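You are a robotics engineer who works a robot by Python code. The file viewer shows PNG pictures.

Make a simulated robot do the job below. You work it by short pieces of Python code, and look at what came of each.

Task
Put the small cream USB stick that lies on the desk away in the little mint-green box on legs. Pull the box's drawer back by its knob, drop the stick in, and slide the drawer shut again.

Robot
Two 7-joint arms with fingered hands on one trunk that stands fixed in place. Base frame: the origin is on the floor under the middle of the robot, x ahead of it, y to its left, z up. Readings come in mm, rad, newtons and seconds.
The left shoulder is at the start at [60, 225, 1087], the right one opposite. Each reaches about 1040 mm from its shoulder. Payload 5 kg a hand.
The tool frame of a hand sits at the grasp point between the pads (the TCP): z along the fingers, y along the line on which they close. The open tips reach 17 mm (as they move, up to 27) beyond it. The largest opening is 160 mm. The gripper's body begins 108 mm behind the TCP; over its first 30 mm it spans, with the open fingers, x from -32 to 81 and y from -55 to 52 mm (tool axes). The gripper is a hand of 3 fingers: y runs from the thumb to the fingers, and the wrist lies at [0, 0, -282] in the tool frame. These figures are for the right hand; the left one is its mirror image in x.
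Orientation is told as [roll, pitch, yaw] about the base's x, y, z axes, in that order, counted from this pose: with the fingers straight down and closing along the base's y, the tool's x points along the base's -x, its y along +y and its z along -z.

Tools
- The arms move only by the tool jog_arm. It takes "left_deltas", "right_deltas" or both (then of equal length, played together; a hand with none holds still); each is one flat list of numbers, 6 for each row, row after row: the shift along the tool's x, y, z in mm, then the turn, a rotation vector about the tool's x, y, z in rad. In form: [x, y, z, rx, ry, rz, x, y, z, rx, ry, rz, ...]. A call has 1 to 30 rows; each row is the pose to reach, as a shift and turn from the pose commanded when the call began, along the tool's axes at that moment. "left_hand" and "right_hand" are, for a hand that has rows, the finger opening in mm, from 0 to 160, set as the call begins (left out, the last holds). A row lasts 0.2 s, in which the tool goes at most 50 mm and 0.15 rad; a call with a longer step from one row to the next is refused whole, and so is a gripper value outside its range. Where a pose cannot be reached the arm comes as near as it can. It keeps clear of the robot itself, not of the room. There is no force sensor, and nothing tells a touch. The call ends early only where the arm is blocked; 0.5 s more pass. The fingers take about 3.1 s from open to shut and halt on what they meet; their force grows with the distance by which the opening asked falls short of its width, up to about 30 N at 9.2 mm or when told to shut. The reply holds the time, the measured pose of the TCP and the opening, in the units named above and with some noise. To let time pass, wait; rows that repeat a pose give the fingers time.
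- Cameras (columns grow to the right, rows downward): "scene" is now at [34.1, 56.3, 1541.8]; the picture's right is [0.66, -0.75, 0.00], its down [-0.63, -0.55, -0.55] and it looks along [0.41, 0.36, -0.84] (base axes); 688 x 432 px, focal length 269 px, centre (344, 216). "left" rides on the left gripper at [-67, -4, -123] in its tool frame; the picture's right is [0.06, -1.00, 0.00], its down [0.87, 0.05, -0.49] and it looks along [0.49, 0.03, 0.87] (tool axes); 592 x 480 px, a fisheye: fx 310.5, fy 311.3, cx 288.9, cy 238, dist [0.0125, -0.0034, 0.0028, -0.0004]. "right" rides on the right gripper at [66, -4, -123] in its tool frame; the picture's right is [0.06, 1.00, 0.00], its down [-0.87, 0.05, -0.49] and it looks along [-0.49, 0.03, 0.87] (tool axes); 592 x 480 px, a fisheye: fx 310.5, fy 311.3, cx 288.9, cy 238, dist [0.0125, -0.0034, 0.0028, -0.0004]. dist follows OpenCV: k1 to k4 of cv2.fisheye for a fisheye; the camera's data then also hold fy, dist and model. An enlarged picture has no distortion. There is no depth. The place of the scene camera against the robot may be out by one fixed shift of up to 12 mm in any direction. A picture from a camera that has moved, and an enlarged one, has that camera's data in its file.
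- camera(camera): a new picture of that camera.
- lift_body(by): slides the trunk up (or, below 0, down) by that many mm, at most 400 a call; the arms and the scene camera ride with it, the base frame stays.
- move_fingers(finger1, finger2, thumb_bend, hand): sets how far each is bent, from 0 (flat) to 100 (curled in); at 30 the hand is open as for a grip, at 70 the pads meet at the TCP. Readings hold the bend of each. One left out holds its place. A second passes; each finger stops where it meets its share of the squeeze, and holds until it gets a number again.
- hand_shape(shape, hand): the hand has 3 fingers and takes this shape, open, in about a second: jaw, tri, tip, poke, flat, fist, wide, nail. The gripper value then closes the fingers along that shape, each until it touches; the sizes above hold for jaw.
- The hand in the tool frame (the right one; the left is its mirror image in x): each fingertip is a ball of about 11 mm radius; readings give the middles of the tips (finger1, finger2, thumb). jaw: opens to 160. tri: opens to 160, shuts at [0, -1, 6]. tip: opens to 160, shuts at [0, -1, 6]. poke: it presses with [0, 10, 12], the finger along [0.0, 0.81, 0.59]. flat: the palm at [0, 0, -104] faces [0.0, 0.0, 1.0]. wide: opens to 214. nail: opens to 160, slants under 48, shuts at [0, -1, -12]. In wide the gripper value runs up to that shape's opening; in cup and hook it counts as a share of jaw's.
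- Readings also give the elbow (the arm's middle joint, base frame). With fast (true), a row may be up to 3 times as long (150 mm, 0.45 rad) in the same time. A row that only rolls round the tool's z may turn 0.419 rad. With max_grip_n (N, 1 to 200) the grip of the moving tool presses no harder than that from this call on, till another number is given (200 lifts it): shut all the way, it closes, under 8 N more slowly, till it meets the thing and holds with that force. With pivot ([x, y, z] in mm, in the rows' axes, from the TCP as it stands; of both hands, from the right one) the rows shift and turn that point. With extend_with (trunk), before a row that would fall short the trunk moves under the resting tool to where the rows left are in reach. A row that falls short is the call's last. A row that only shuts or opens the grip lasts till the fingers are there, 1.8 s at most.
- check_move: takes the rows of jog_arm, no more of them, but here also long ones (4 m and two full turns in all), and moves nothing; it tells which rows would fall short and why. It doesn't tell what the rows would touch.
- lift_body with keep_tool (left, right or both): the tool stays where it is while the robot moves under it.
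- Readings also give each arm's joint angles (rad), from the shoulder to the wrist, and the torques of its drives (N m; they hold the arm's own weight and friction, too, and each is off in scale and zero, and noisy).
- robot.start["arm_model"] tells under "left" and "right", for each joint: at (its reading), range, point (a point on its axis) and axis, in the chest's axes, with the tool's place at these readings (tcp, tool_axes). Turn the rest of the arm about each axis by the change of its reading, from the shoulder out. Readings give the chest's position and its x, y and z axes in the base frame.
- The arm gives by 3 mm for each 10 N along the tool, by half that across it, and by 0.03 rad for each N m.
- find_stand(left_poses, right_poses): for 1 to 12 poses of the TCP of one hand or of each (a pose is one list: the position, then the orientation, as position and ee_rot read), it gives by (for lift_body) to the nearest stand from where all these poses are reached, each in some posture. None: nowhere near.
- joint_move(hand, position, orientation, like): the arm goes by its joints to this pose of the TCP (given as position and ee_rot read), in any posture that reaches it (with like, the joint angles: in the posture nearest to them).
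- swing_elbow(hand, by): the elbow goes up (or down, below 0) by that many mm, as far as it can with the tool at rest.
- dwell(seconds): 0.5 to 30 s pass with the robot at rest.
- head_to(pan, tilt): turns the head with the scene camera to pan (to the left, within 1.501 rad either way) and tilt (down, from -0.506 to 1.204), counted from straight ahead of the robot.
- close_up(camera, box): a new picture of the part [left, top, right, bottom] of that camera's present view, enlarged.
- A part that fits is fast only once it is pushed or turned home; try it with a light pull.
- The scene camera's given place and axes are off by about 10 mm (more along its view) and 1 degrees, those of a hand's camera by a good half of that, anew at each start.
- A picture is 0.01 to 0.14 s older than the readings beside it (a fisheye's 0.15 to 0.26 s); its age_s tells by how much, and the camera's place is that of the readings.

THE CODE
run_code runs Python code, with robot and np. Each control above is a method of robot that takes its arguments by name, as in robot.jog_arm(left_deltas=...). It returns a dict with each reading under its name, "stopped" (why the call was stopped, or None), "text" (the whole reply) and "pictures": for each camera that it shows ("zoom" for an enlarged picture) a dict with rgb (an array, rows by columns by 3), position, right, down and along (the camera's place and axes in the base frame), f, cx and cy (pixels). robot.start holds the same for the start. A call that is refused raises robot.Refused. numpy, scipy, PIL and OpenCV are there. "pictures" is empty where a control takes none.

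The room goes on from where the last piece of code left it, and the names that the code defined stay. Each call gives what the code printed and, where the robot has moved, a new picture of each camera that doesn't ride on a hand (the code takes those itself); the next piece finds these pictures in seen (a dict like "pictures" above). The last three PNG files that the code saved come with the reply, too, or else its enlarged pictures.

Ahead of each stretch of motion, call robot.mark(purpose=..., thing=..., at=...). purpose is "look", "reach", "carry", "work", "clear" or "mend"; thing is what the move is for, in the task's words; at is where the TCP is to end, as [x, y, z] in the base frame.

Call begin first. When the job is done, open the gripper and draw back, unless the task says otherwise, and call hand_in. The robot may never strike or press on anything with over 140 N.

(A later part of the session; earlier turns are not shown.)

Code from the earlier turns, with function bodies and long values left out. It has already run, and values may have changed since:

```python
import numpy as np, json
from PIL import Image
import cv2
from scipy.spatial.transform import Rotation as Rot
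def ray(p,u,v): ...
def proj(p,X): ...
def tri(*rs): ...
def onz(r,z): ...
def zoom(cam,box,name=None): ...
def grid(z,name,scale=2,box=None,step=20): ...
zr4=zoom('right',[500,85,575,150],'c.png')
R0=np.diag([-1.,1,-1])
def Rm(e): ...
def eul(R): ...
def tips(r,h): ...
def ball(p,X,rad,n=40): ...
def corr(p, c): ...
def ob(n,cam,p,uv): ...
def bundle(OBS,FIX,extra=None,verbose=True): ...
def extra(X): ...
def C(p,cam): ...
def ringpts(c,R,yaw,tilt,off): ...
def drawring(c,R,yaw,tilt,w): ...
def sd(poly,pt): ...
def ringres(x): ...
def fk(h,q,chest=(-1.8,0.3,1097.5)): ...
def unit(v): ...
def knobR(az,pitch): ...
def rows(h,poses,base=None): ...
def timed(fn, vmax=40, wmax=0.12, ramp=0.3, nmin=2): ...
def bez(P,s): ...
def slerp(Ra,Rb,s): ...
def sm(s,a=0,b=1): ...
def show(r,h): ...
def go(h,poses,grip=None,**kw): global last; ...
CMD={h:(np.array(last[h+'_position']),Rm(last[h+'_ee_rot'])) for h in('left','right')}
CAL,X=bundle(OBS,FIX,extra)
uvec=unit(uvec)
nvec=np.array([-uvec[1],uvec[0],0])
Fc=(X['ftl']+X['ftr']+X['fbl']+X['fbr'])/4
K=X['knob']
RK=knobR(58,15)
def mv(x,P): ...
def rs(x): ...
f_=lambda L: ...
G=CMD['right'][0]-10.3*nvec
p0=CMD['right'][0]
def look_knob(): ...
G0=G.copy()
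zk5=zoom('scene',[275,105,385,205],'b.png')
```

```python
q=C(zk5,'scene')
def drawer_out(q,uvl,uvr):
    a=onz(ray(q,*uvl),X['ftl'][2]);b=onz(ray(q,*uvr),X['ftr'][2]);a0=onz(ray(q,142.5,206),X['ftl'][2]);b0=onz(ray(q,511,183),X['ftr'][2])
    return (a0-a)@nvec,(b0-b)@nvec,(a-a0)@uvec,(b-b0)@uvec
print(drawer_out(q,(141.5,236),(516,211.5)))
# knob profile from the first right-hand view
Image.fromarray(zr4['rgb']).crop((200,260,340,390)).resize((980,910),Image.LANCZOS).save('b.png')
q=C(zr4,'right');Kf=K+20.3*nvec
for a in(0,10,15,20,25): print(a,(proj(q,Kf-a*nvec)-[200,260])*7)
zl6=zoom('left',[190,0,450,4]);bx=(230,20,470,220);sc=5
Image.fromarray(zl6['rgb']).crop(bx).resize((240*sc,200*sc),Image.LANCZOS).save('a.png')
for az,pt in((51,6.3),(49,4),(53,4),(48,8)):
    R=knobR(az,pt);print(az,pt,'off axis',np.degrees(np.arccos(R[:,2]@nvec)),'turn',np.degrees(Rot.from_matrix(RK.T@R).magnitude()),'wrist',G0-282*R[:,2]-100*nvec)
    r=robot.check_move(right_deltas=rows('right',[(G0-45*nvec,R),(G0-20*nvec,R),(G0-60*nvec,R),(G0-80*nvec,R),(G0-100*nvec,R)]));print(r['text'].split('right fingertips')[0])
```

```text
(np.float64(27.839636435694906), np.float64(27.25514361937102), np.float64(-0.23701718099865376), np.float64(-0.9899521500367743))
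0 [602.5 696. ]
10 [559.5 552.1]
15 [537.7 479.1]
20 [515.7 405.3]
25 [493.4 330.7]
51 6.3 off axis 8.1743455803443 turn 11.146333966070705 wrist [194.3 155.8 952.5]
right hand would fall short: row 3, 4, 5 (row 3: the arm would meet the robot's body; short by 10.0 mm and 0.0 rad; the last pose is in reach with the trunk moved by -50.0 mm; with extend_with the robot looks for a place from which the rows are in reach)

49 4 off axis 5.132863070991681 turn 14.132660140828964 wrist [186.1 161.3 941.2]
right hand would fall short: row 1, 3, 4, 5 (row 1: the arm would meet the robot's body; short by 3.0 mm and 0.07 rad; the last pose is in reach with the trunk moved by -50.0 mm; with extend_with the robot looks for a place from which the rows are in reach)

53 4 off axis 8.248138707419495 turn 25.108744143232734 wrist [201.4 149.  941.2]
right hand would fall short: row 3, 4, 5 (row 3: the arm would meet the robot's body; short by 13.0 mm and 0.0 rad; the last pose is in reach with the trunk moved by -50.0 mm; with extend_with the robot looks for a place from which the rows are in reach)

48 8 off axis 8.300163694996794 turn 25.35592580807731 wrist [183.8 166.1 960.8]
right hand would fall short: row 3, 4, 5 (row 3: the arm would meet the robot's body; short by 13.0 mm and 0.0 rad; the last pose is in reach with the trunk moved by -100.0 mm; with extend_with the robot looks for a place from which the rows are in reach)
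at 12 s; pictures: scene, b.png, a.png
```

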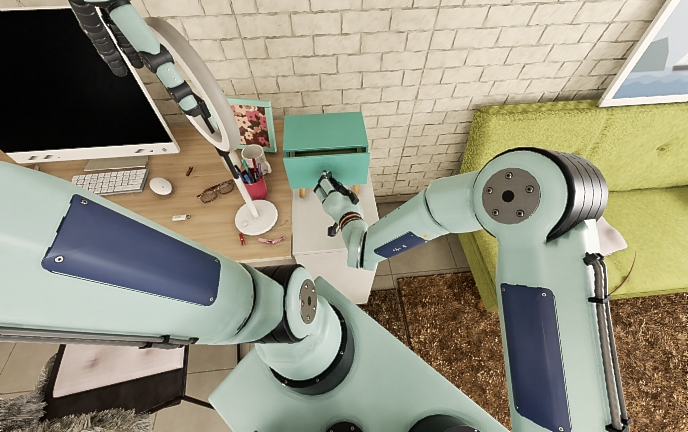

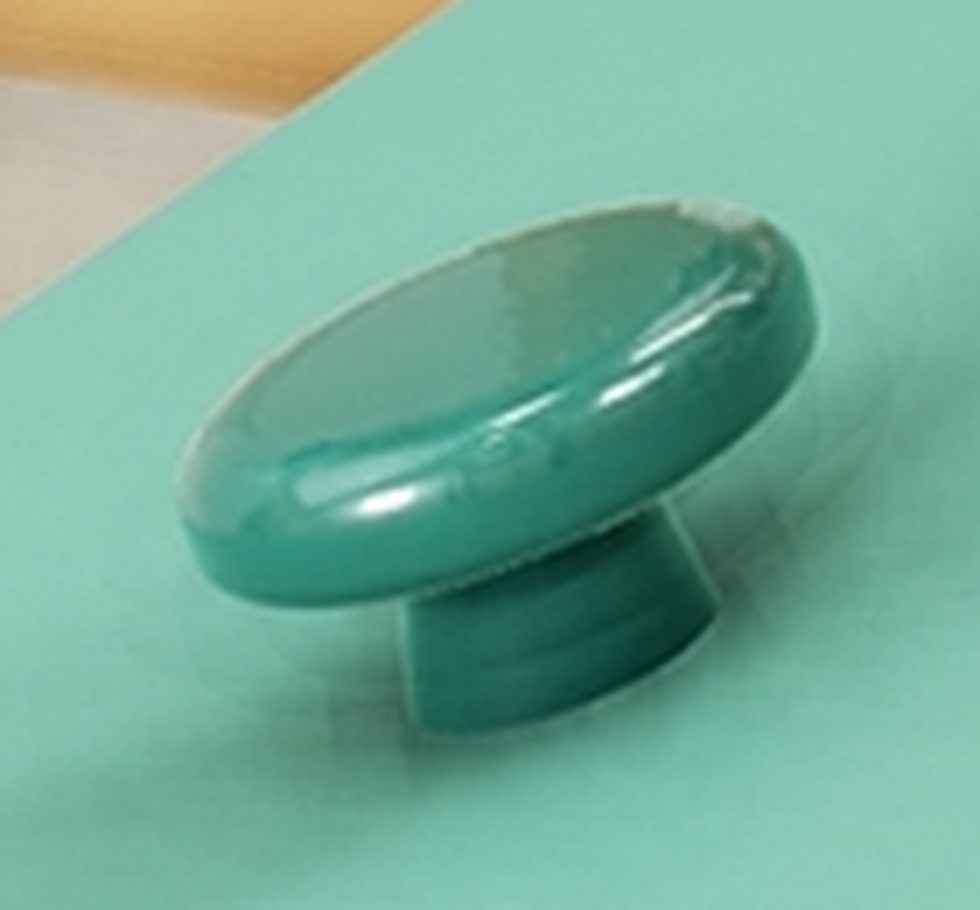

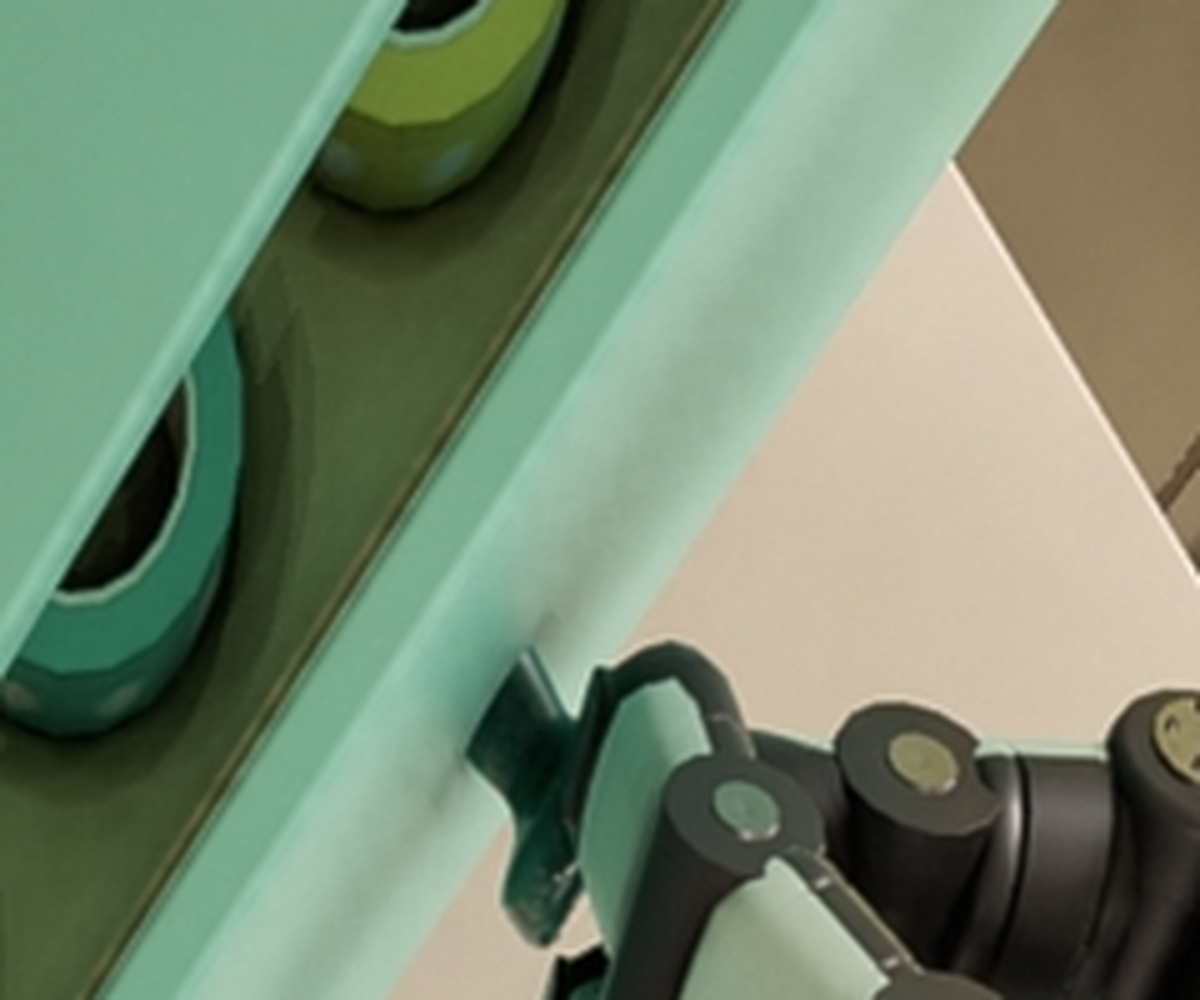

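```python
zl7=zoom('left',[150,0,450,4]);Image.fromarray(zl7['rgb']).crop((100,0,500,400)).resize((1200,1200),Image.LANCZOS).save('a.png')
def pose6(p,R): return [float(v) for v in p]+[float(v) for v in eul(R)]
def Rz(y): return Rot.from_euler('z',np.radians(y)).as_matrix()@R0
for az,pt in((48.5,3.5),(50,5),(52,7.7)):
    R=knobR(az,pt)
    r=robot.find_stand(right_poses=[pose6(G0-s*nvec,R) for s in(0,50,105)],left_poses=[pose6([72,823,750],Rz(-41)),pose6([175,385,1080],Rz(-90)),pose6([425,435,930],Rz(-134))])
    print(az,pt,r['text'])
```

```text
48.5 3.5 by: -100.0
50 5 by: -100.0
52 7.7 by: -100.0
at 12 s; pictures: scene, a.png
```

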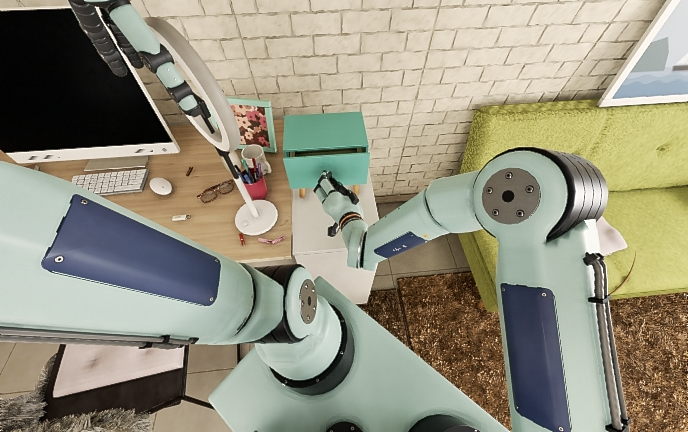

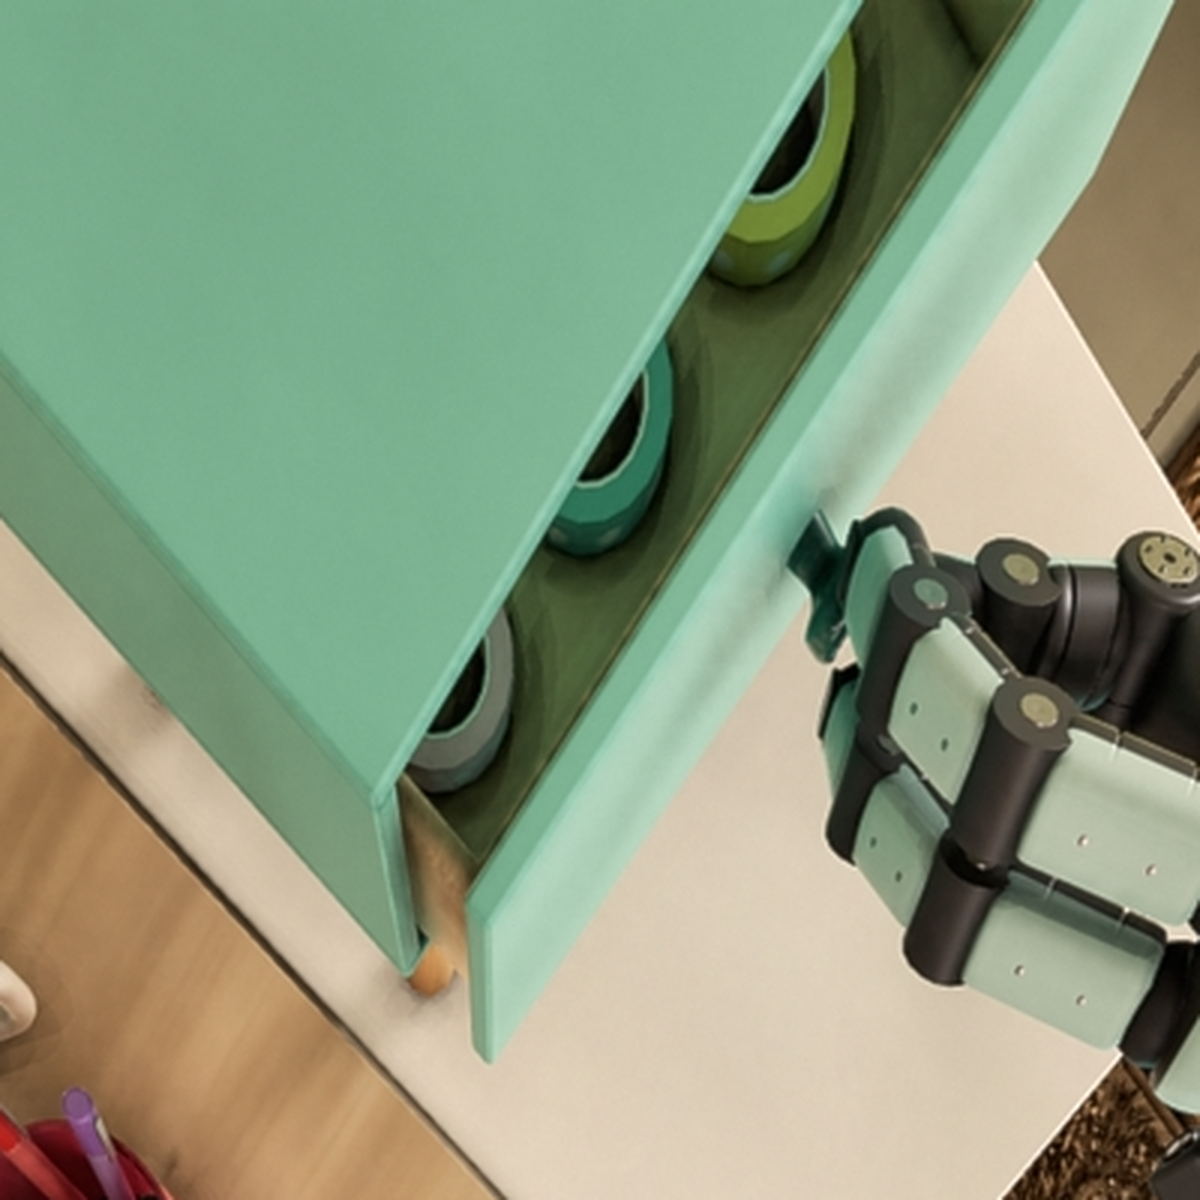

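```python
M0=G0+5.5*RK[:,2]+2*RK[:,1]
RK2=knobR(50,5.2)
G2=M0-19.5*nvec-5.5*RK2[:,2]-2*RK2[:,1]
robot.mark(purpose='mend',thing="the drawer's knob, gripped anew after it slipped",at=[float(v) for v in G2])
last=robot.hand_shape(shape='jaw',hand='right');show(last,'right')
last=robot.lift_body(by=-100,keep_tool='both');show(last,'right');show(last,'left');print(last['trunk travel left (down, up)'])
r=robot.check_move(right_deltas=rows('right',[(G2-s*nvec,RK2) for s in(0,30,60,75,90)]));print(r['text'])
zl6=zoom('left',[190,0,450,4],'a.png')
```

```text
right t 12.7 stopped None pos [416.4, 420.6, 923.5] rot [1.175, -0.834, -0.259] gap 159.0 tips [[15.0, 82.9, 9.4], [-14.8, 83.0, 9.1], [0.0, -89.4, 6.8]] bend [33.0, 34.0, 32.0]
  q [-0.836, 1.199, 0.218, 1.993, 0.463, -1.262, -0.972] tau [-6.24, -28.74, 4.48, -4.09, -0.87, -1.19, 0.53] elbow [315.1, 12.4, 1292.4] chest [-0.1, -0.3, 1097.2]
  cmd [416.  420.2 921.6] err(tool) [-1.6  1.2 -0. ] fk [416.2 420.9 913. ]
right t 14.7 stopped None pos [416.2, 422.0, 924.0] rot [1.175, -0.834, -0.259] gap 159.4 tips [[15.4, 90.1, 5.4], [-15.0, 90.3, 6.3], [0.2, -92.7, 4.7]] bend [30.0, 30.0, 30.0]
  q [-0.878, 0.983, 0.234, 2.028, 0.503, -1.058, -1.063] tau [-5.69, -26.3, 3.59, -6.07, -0.66, -1.37, 0.57] elbow [281.1, -31.0, 1265.6] chest [-0.2, 0.6, 1002.2]
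  cmd [416.  420.2 921.6] err(tool) [-1.6  2.4  0.9] fk [414.8 422.7 914.1]
left t 14.7 stopped None pos [166.5, 545.1, 1301.0] rot [0.0, -0.003, 0.003] gap 159.6 tips [[-14.7, 91.5, 5.5], [14.4, 90.9, 5.8], [0.1, -92.3, 6.1]] bend [30.0, 30.0, 30.0]
  q [0.791, -0.326, 0.012, 1.171, -1.464, 2.752, -0.555] tau [-1.37, -9.1, 2.22, -7.33, 0.17, -0.18, -0.01] elbow [-2.0, 299.1, 1378.3] chest [-0.2, 0.6, 1002.2]
  cmd [ 166.7  545.9 1300.3] err(tool) [ 0.2 -0.8 -0.7] fk [ 166.4  545.3 1291.7]
[-375.0, 215.0]
every row is in reach
right fingertips at the last pose, as now bent (base frame): [[309.0, 427.0, 956.0], [325.0, 416.0, 979.0], [418.0, 322.0, 853.0]]
at 15 s; pictures: scene, a.png
```

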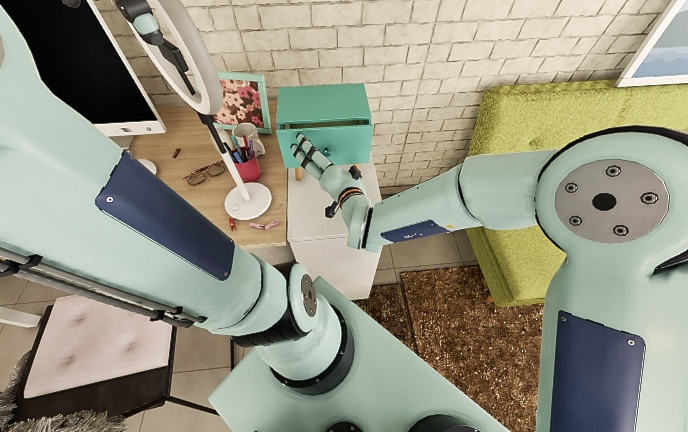

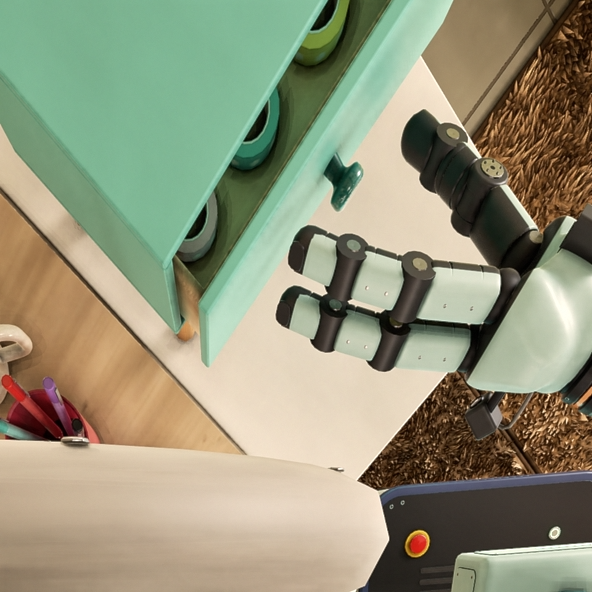

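```python
p0,Ra=CMD['right'];Ga=G2-3*nvec
print((G2-p0)@nvec)
N=13
path=[]
for k in range(1,N+1):
    s=k/N;a=sm(s,0,0.7);b=sm(s,0.45,1)
    dv=Ga-p0;ax=(dv@nvec)*nvec
    path.append((p0+(dv-ax)*a+ax*b,slerp(Ra,RK2,a)))
go('right',path,grip=44)
def look_knob():
    za2=zoom('right',[200,140,400,320]);
    im=Image.fromarray(za2['rgb']).resize((888,888),Image.LANCZOS);im.save('a.png')
    zk2=zoom('scene',[265,75,395,190],'b.png')
    zl4=zoom('left',[190,0,450,4]);bx=(250,70,490,270);sc=4
    Image.fromarray(zl4['rgb']).crop(bx).resize((240*sc,200*sc),Image.LANCZOS).save('c.png')
    return za2,zk2,zl4
za3,zk6,zl5=look_knob()
```

```text
15.229715761130139
right t 17.7 stopped None pos [425.2, 431.5, 923.7] rot [1.43, -0.882, -0.588] gap 43.6 tips [[15.0, 31.9, 5.8], [-14.7, 30.4, 6.6], [-0.9, -33.2, 5.4]] bend [59.0, 60.0, 59.0]
  q [-0.935, 1.115, 0.232, 1.981, 0.709, -1.44, -0.939] tau [-5.22, -28.51, 4.01, -4.6, -0.92, -1.36, 0.53] elbow [272.4, 15.9, 1230.9] chest [-0.2, 0.6, 1002.2]
  cmd [424.  429.5 920.6] err(tool) [-2.3  2.4  2. ] fk [424.9 431.  913.5]
at 18 s; pictures: scene, a.png, b.png, c.png
```

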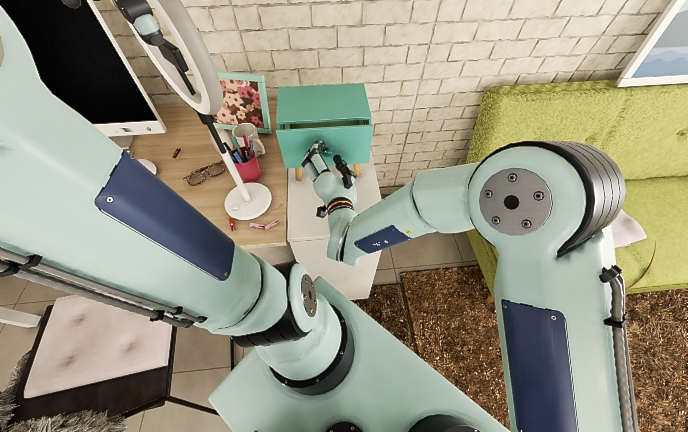

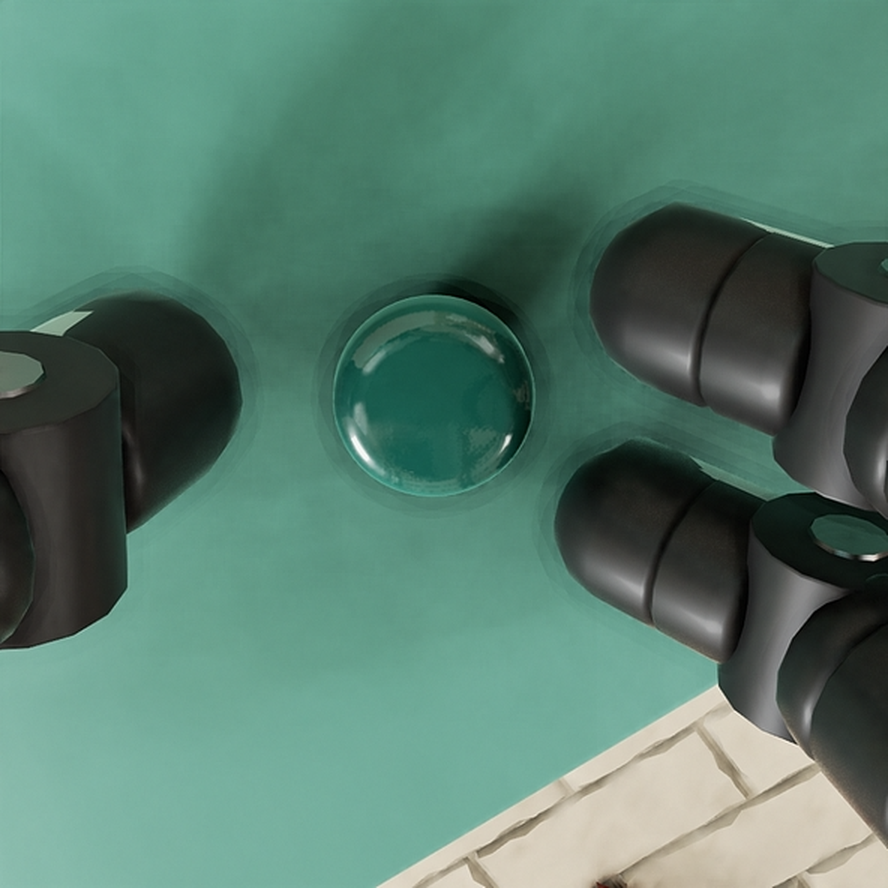

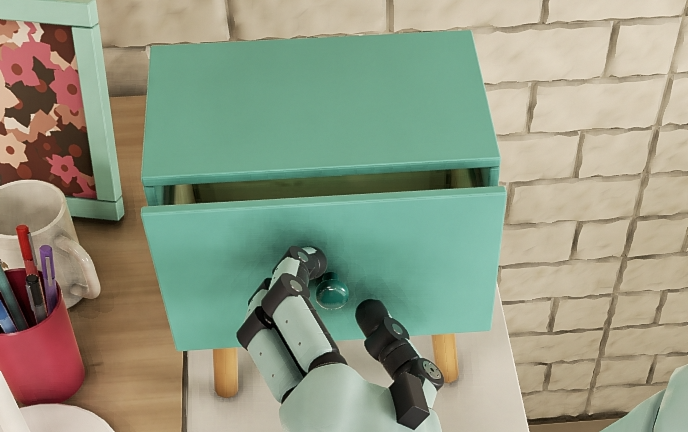

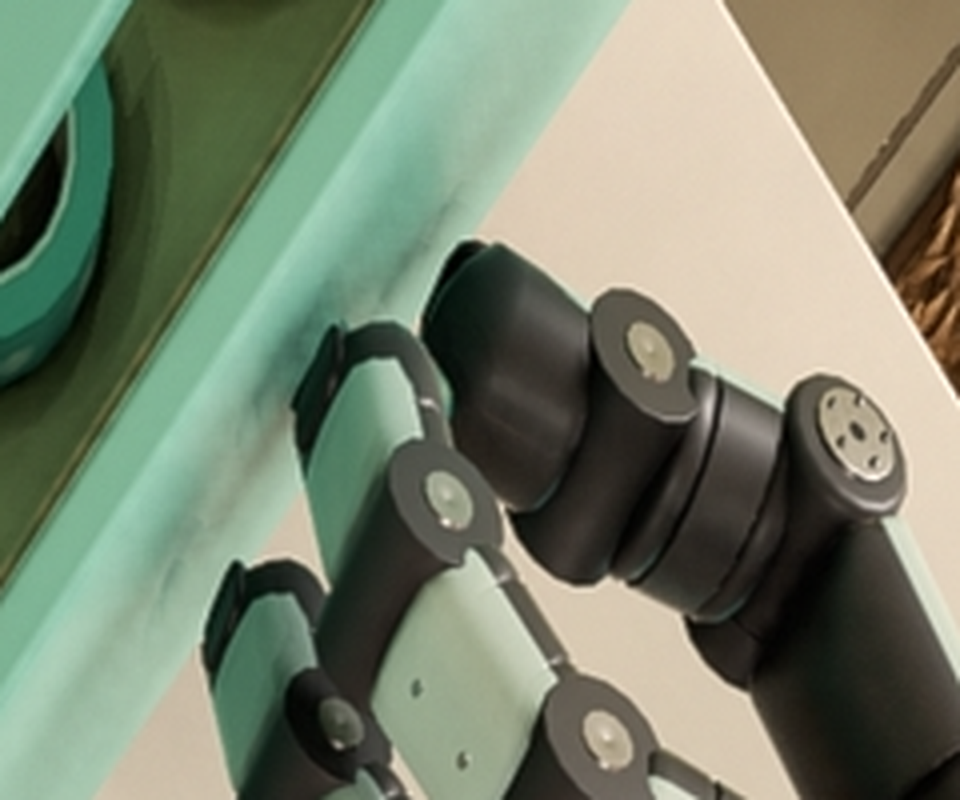

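```python
W=Image.new('RGB',(1400,1000))
for i,z in enumerate((zl6,zl5)):
    W.paste(Image.fromarray(z['rgb']).crop((140,230,280,380)).resize((700,750),Image.LANCZOS),(700*i,0))
W.save('a.png')
def shift(a,b,box):
    A=cv2.cvtColor(a['rgb'],cv2.COLOR_RGB2GRAY).astype(np.float32);Bm=cv2.cvtColor(b['rgb'],cv2.COLOR_RGB2GRAY).astype(np.float32)
    t=cv2.resize(A[box[1]:box[3],box[0]:box[2]],None,fx=4,fy=4,interpolation=cv2.INTER_CUBIC);m=12
    I=cv2.resize(Bm[box[1]-m:box[3]+m,box[0]-m:box[2]+m],None,fx=4,fy=4,interpolation=cv2.INTER_CUBIC)
    r=cv2.matchTemplate(I,t,cv2.TM_CCOEFF_NORMED);_,v,_,l=cv2.minMaxLoc(r);return l[0]/4-m,l[1]/4-m,round(v,2)
print('drawer corner',shift(zl6,zl5,(197,335,235,375)),'box corner',shift(zl6,zl5,(145,240,174,300)))
print('per mm',proj(zl5,X['fbl']-26*nvec)-proj(zl5,X['fbl']-27*nvec))
for T in tips(last,'right'): print('tip to modelled front',(Fc-26*nvec-T)@nvec)
```

```text
drawer corner (-1.0, -1.25, 0.98) box corner (-1.25, -1.75, 0.98)
per mm [-0.9 -1. ]
tip to modelled front 24.847844887708654
tip to modelled front 20.601050945864888
tip to modelled front 23.286975180549987
at 18 s; pictures: a.png
```

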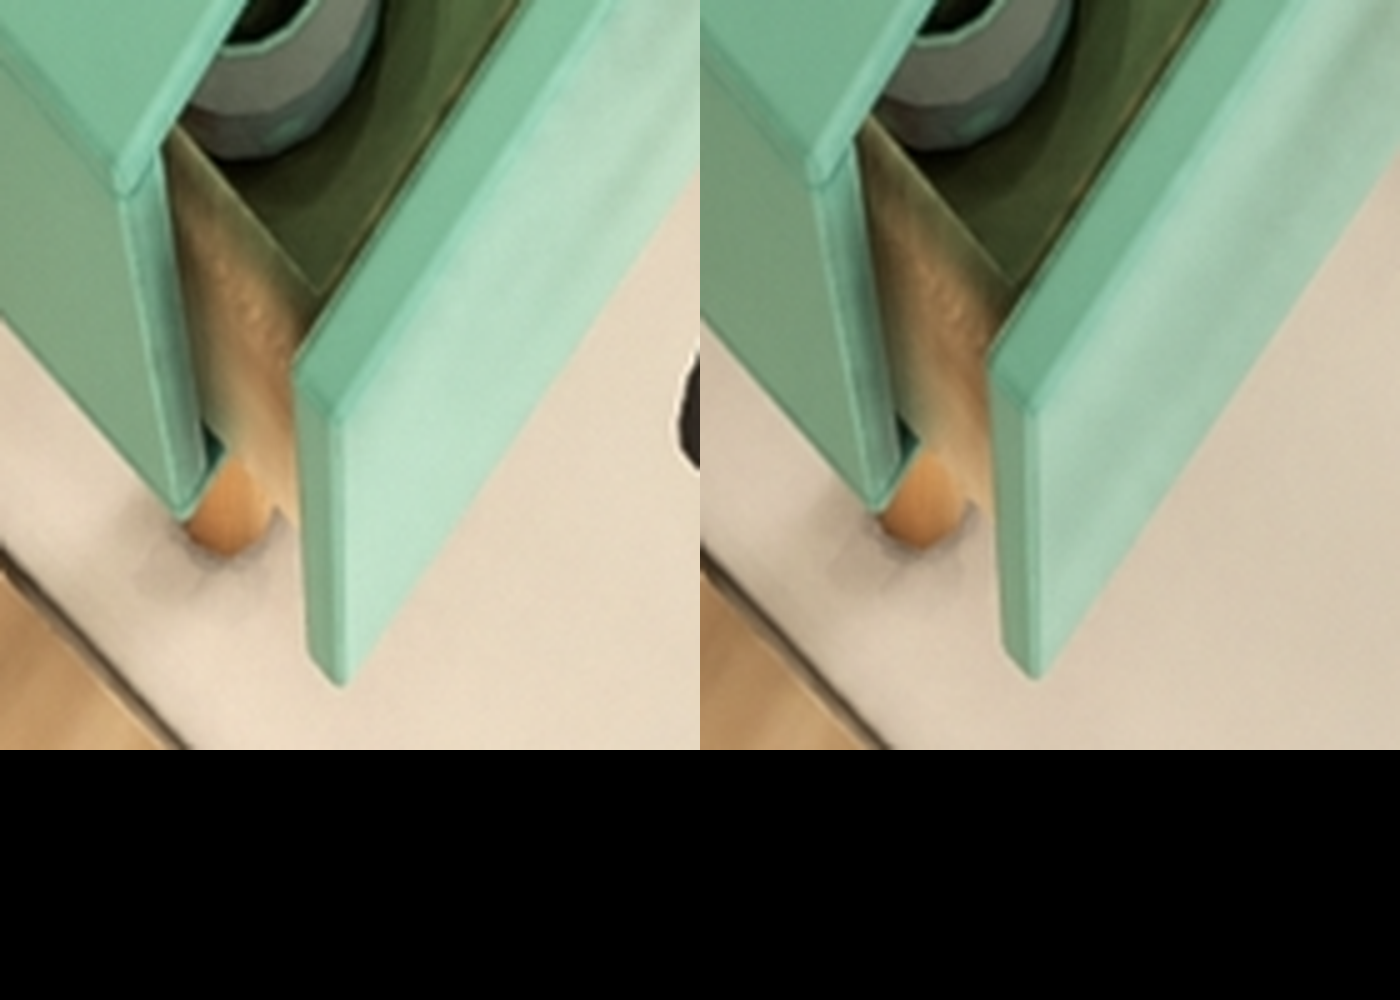

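```python
G2=CMD['right'][0]+1.5*nvec
go('right',[(G2,RK2)]*6,grip=0,max_grip_n=22)
za4,zk7,zl8=look_knob()
print('drawer corner',shift(zl5,zl8,(197,335,235,375)),'box corner',shift(zl5,zl8,(145,240,174,300)))
```

```text
right t 19.4 stopped None pos [425.2, 431.9, 922.6] rot [1.43, -0.882, -0.588] gap 13.8 tips [[15.1, 17.5, 5.8], [-14.9, 17.4, 6.1], [-0.1, -21.3, 4.9]] bend [67.0, 67.0, 66.0]
  q [-0.935, 1.117, 0.232, 1.977, 0.707, -1.438, -0.941] tau [-5.34, -28.39, 3.21, -4.95, -0.76, -1.31, 0.5] elbow [278.1, 16.1, 1228.2] chest [-0.2, 0.6, 1002.2]
  cmd [425.1 430.6 920.6] err(tool) [-1.1  1.9  0.9] fk [425.2 432.1 913.4]
drawer corner (0.0, 0.0, 1.0) box corner (0.0, 0.0, 0.99)
at 19 s; pictures: scene, a.png, b.png, c.png
```

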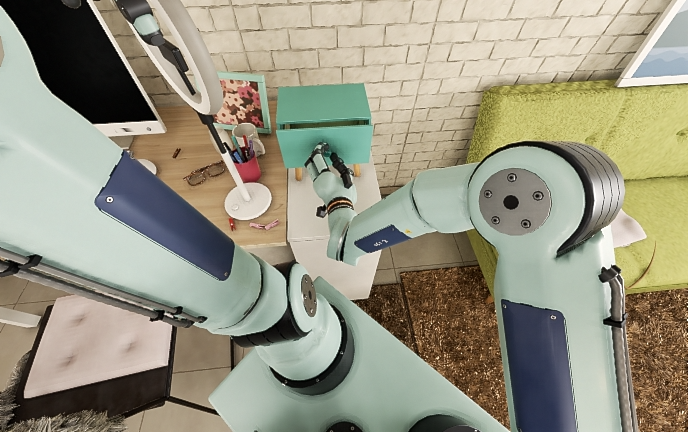

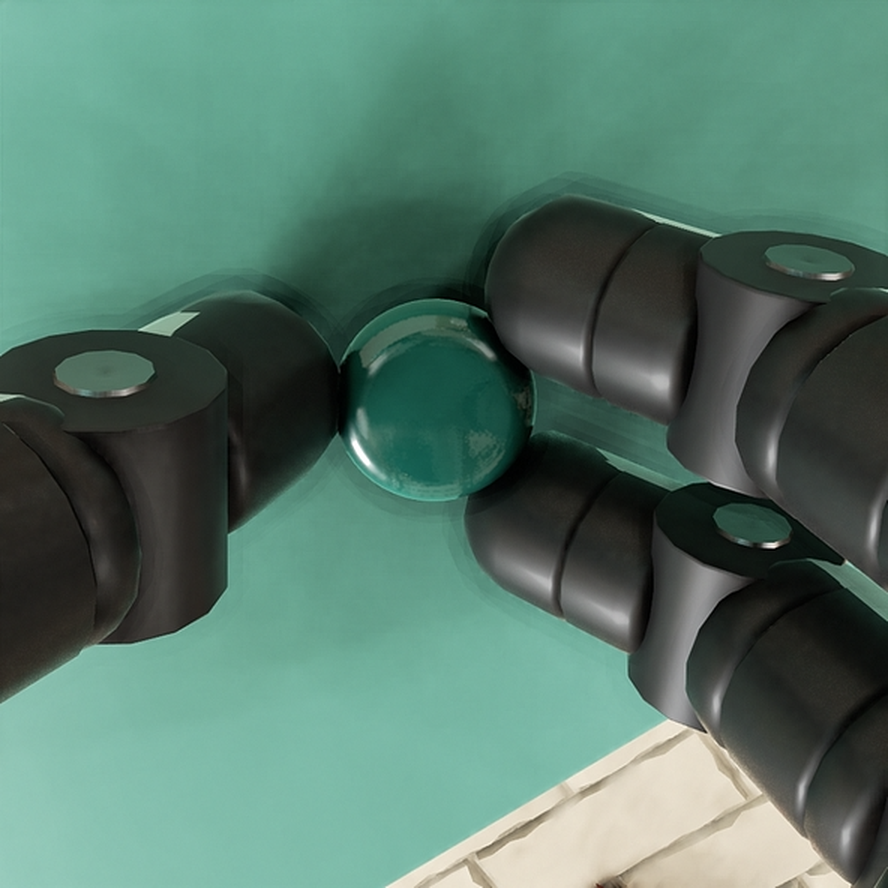

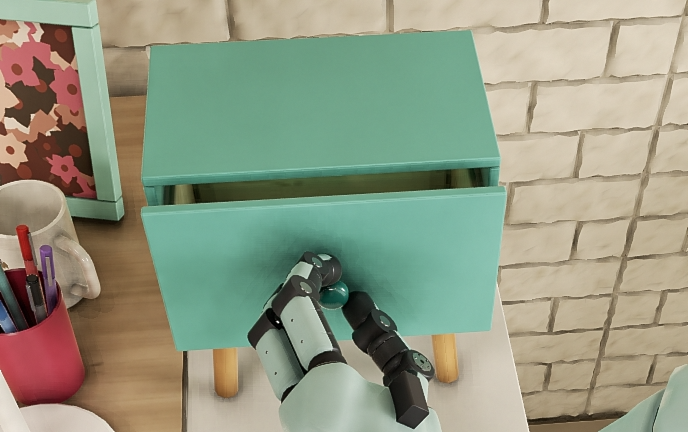

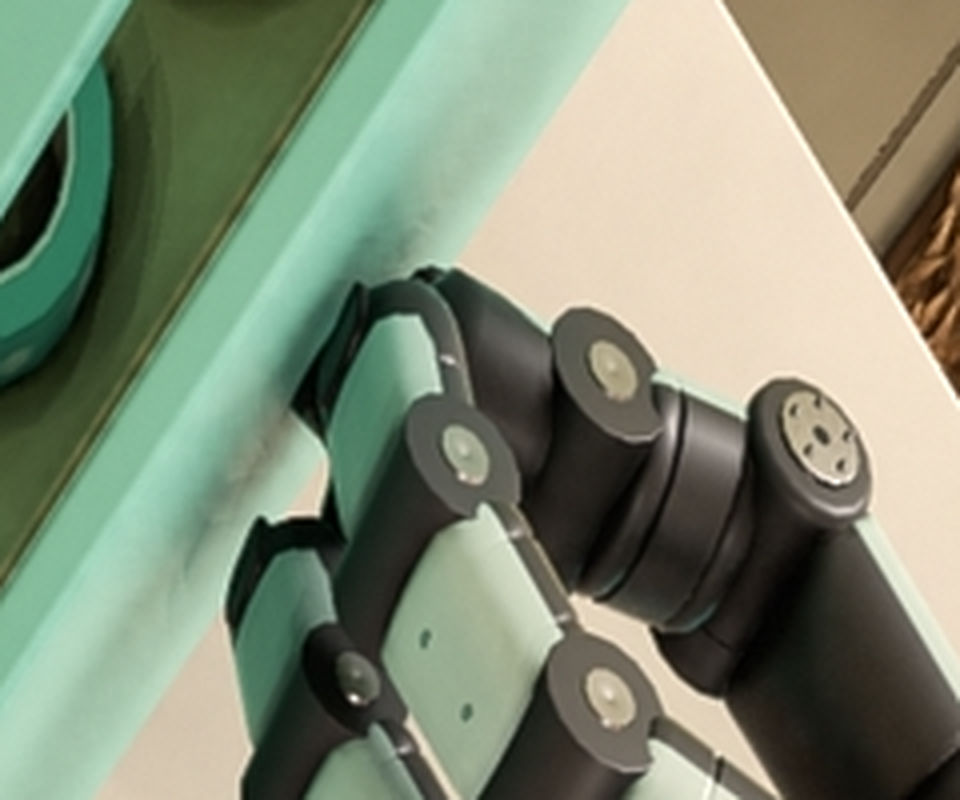

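```python
robot.mark(purpose='work',thing="the box's drawer, pulled back by its knob",at=[float(v) for v in G2-60*nvec])
path=timed(lambda s:(G2-60*s*nvec,RK2),vmax=8)
print(len(path))
go('right',path)
za5=zoom('right',[200,140,400,320],'a.png');zk8=zoom('scene',[265,75,395,190],'b.png')
zl9=zoom('left',[150,0,450,4]);Image.fromarray(zl9['rgb']).crop((100,0,550,450)).resize((1125,1125),Image.LANCZOS).save('c.png')
```

```text
11
right t 21.8 stopped None pos [383.8, 390.2, 921.4] rot [1.427, -0.878, -0.589] gap 13.2 tips [[15.1, 15.2, 5.3], [-15.0, 15.6, 6.0], [-0.3, -18.1, 4.0]] bend [68.0, 68.0, 67.0]
  q [-0.953, 1.072, 0.257, 2.157, 0.806, -1.614, -0.845] tau [-4.53, -26.08, 2.73, -3.73, -0.45, -1.24, 0.51] elbow [265.3, 10.2, 1245.1] chest [-0.2, 0.6, 1002.2]
  cmd [383.2 387.6 920.6] err(tool) [0.  1.6 2.3] fk [383.1 389.8 912.2]
at 22 s; pictures: scene, a.png, b.png, c.png
```

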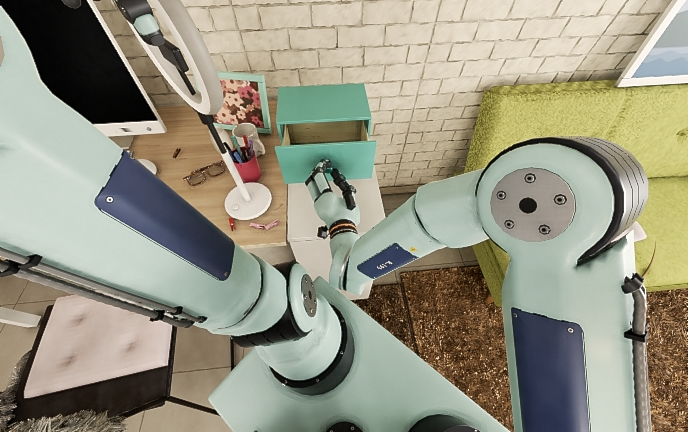

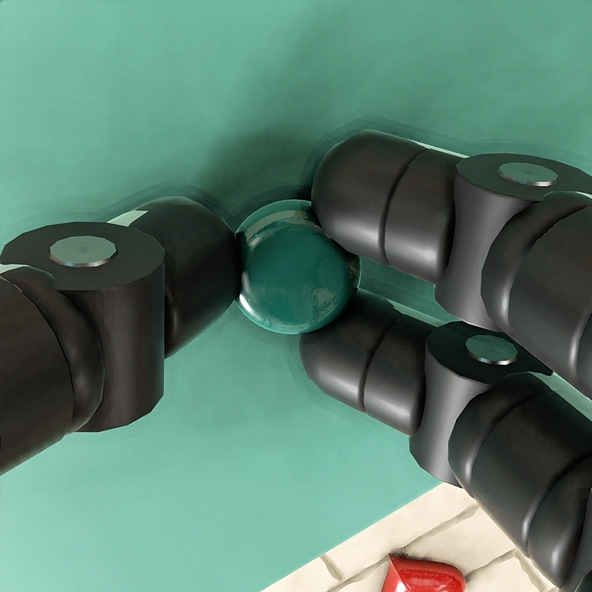

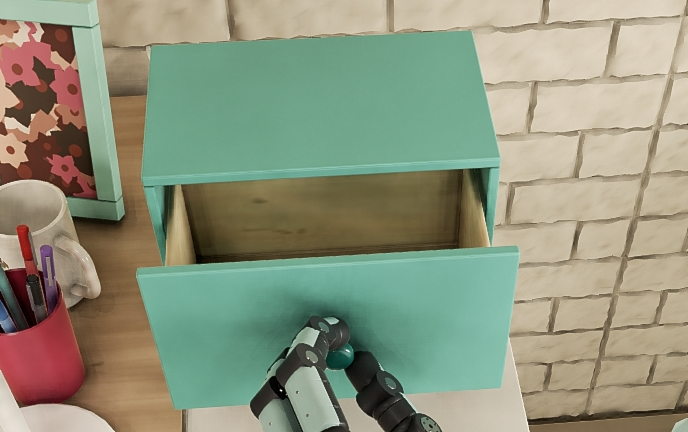

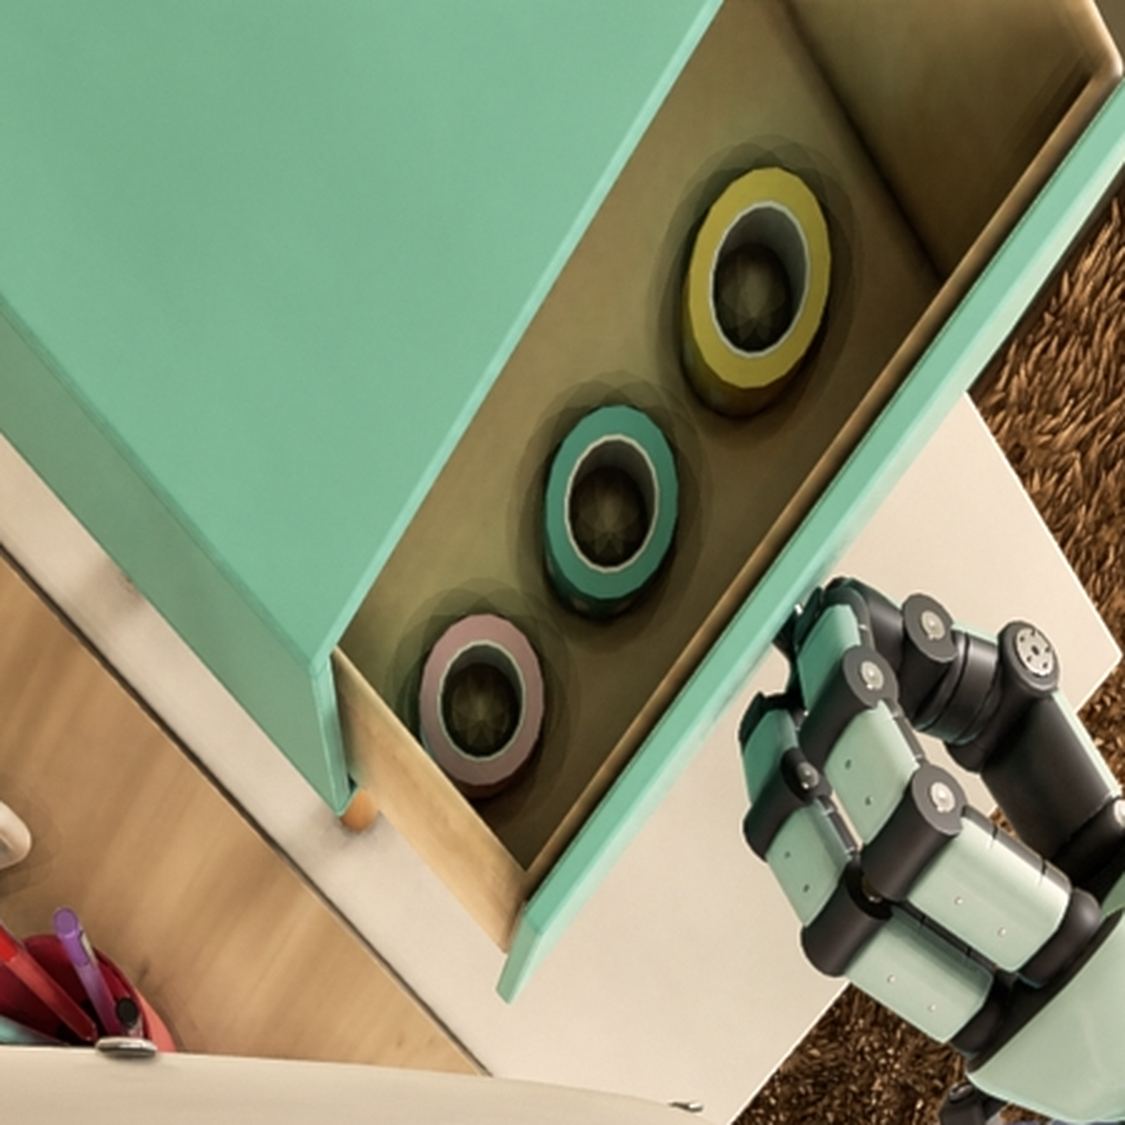

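```python
q=C(zl9,'left')
def L9(x,y): return (x/2.5+100,y/2.5)
def un(P): return np.array([(P-Fc)@uvec,(P-Fc)@nvec,P[2]])
for k,(xy,z) in {'front top left outer':((541,936),988),'front top left inner':((524,908),988),'front bottom left':((511,1002),855.6),'front top edge r':((1124,140),988),'box top corner':((326,668),990),'box top edge r':((718,0),990),
 'inner corner left top':((524,868),972),'inner corner right top':((1092,72),972),'floor right front':((940,277),872),'floor right back':((785,8),872),
 'pink':((482,700),887),'teal':((612,504),887),'yellow':((759,278),887),'teal far':((616,405),887),'teal near':((607,602),887),'teal l':((547,510),887),'teal r':((678,497),887)}.items():
    print(k,un(onz(ray(q,*L9(*xy)),z)))
qs=C(zk8,'scene')
for k,(xy,z) in {'ftl':((137,275),988),'ftr':((519,251),988),'box l':((143,180),990),'box r':((499,159),990)}.items(): print(k,un(onz(ray(qs,*xy),z)))
print('tcp',un(np.array(last['right_position'])))
```

```text
front top left outer [-128.3  -80.9  988. ]
front top left inner [-126.7  -72.2  988. ]
front bottom left [-127.1  -78.7  855.6]
front top edge r [ 76.9 -86.1 988. ]
box top corner [-124.     7.6  990. ]
box top edge r [ 25.8   5.5 990. ]
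inner corner left top [-116.3  -64.3  972. ]
inner corner right top [ 88.1 -70.  972. ]
floor right front [ 99.  -59.3 872. ]
floor right back [101.3  18.7 872. ]
pink [-74.1 -13.9 887. ]
teal [-10.2 -15.8 887. ]
yellow [ 54.1 -17.  887. ]
teal far [  6.4  -1.2 887. ]
teal near [-27.9 -30.8 887. ]
teal l [-25.2   0.1 887. ]
teal r [  5.1 -31.7 887. ]
ftl [-126.6  -83.5  988. ]
ftr [120.8 -87.  988. ]
box l [-125.     8.3  990. ]
box r [122.6   5.2 990. ]
tcp [  -0.2 -113.3  921.4]
at 22 s; pictures: none, as the robot has not moved
```

```python
print('back wall foot',un(onz(ray(qs,200,258),872)),un(onz(ray(qs,458,247),872)))
robot.mark(purpose='work',thing="the box's drawer, pulled back by its knob",at=[float(v) for v in G2-72*nvec])
go('right',[(G2-(60+s)*nvec,RK2) for s in(2.5,6,9.5,12)])
za6=zoom('right',[200,140,400,320],'a.png');zk9=zoom('scene',[265,75,395,190],'b.png')
zl10=zoom('left',[150,0,450,4]);Image.fromarray(zl10['rgb']).crop((100,0,560,460)).resize((1150,1150),Image.LANCZOS).save('c.png')
print('box',shift(zk8,zk9,(130,30,200,70)),shift(zk8,zk9,(460,140,515,180)),'drawer',shift(zk8,zk9,(125,262,160,300)),'knob in hand',shift(za5,za6,(250,230,320,320)))
```

```text
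back wall foot [-104.7   60.9  872. ] [106.5  51.8 872. ]
right t 22.9 stopped None pos [376.6, 379.6, 921.8] rot [1.425, -0.881, -0.585] gap 12.7 tips [[15.1, 15.2, 5.3], [-15.2, 14.4, 7.0], [0.0, -17.5, 4.4]] bend [68.0, 68.0, 67.0]
  q [-0.956, 1.061, 0.262, 2.19, 0.829, -1.644, -0.827] tau [-5.39, -27.59, 3.55, -4.06, -0.98, -2.11, 0.53] elbow [261.9, 10.4, 1249.3] chest [-0.1, 0.7, 1002.2]
  cmd [374.9 379.  920.6] err(tool) [-1.6  0.1  1.5] fk [376.9 380.9 913.3]
box (-0.5, 0.0, 0.94) (0.5, -0.25, 0.99) drawer (0.75, 12.0, 0.97) knob in hand (-0.75, -1.25, 0.98)
at 23 s; pictures: scene, a.png, b.png, c.png
```

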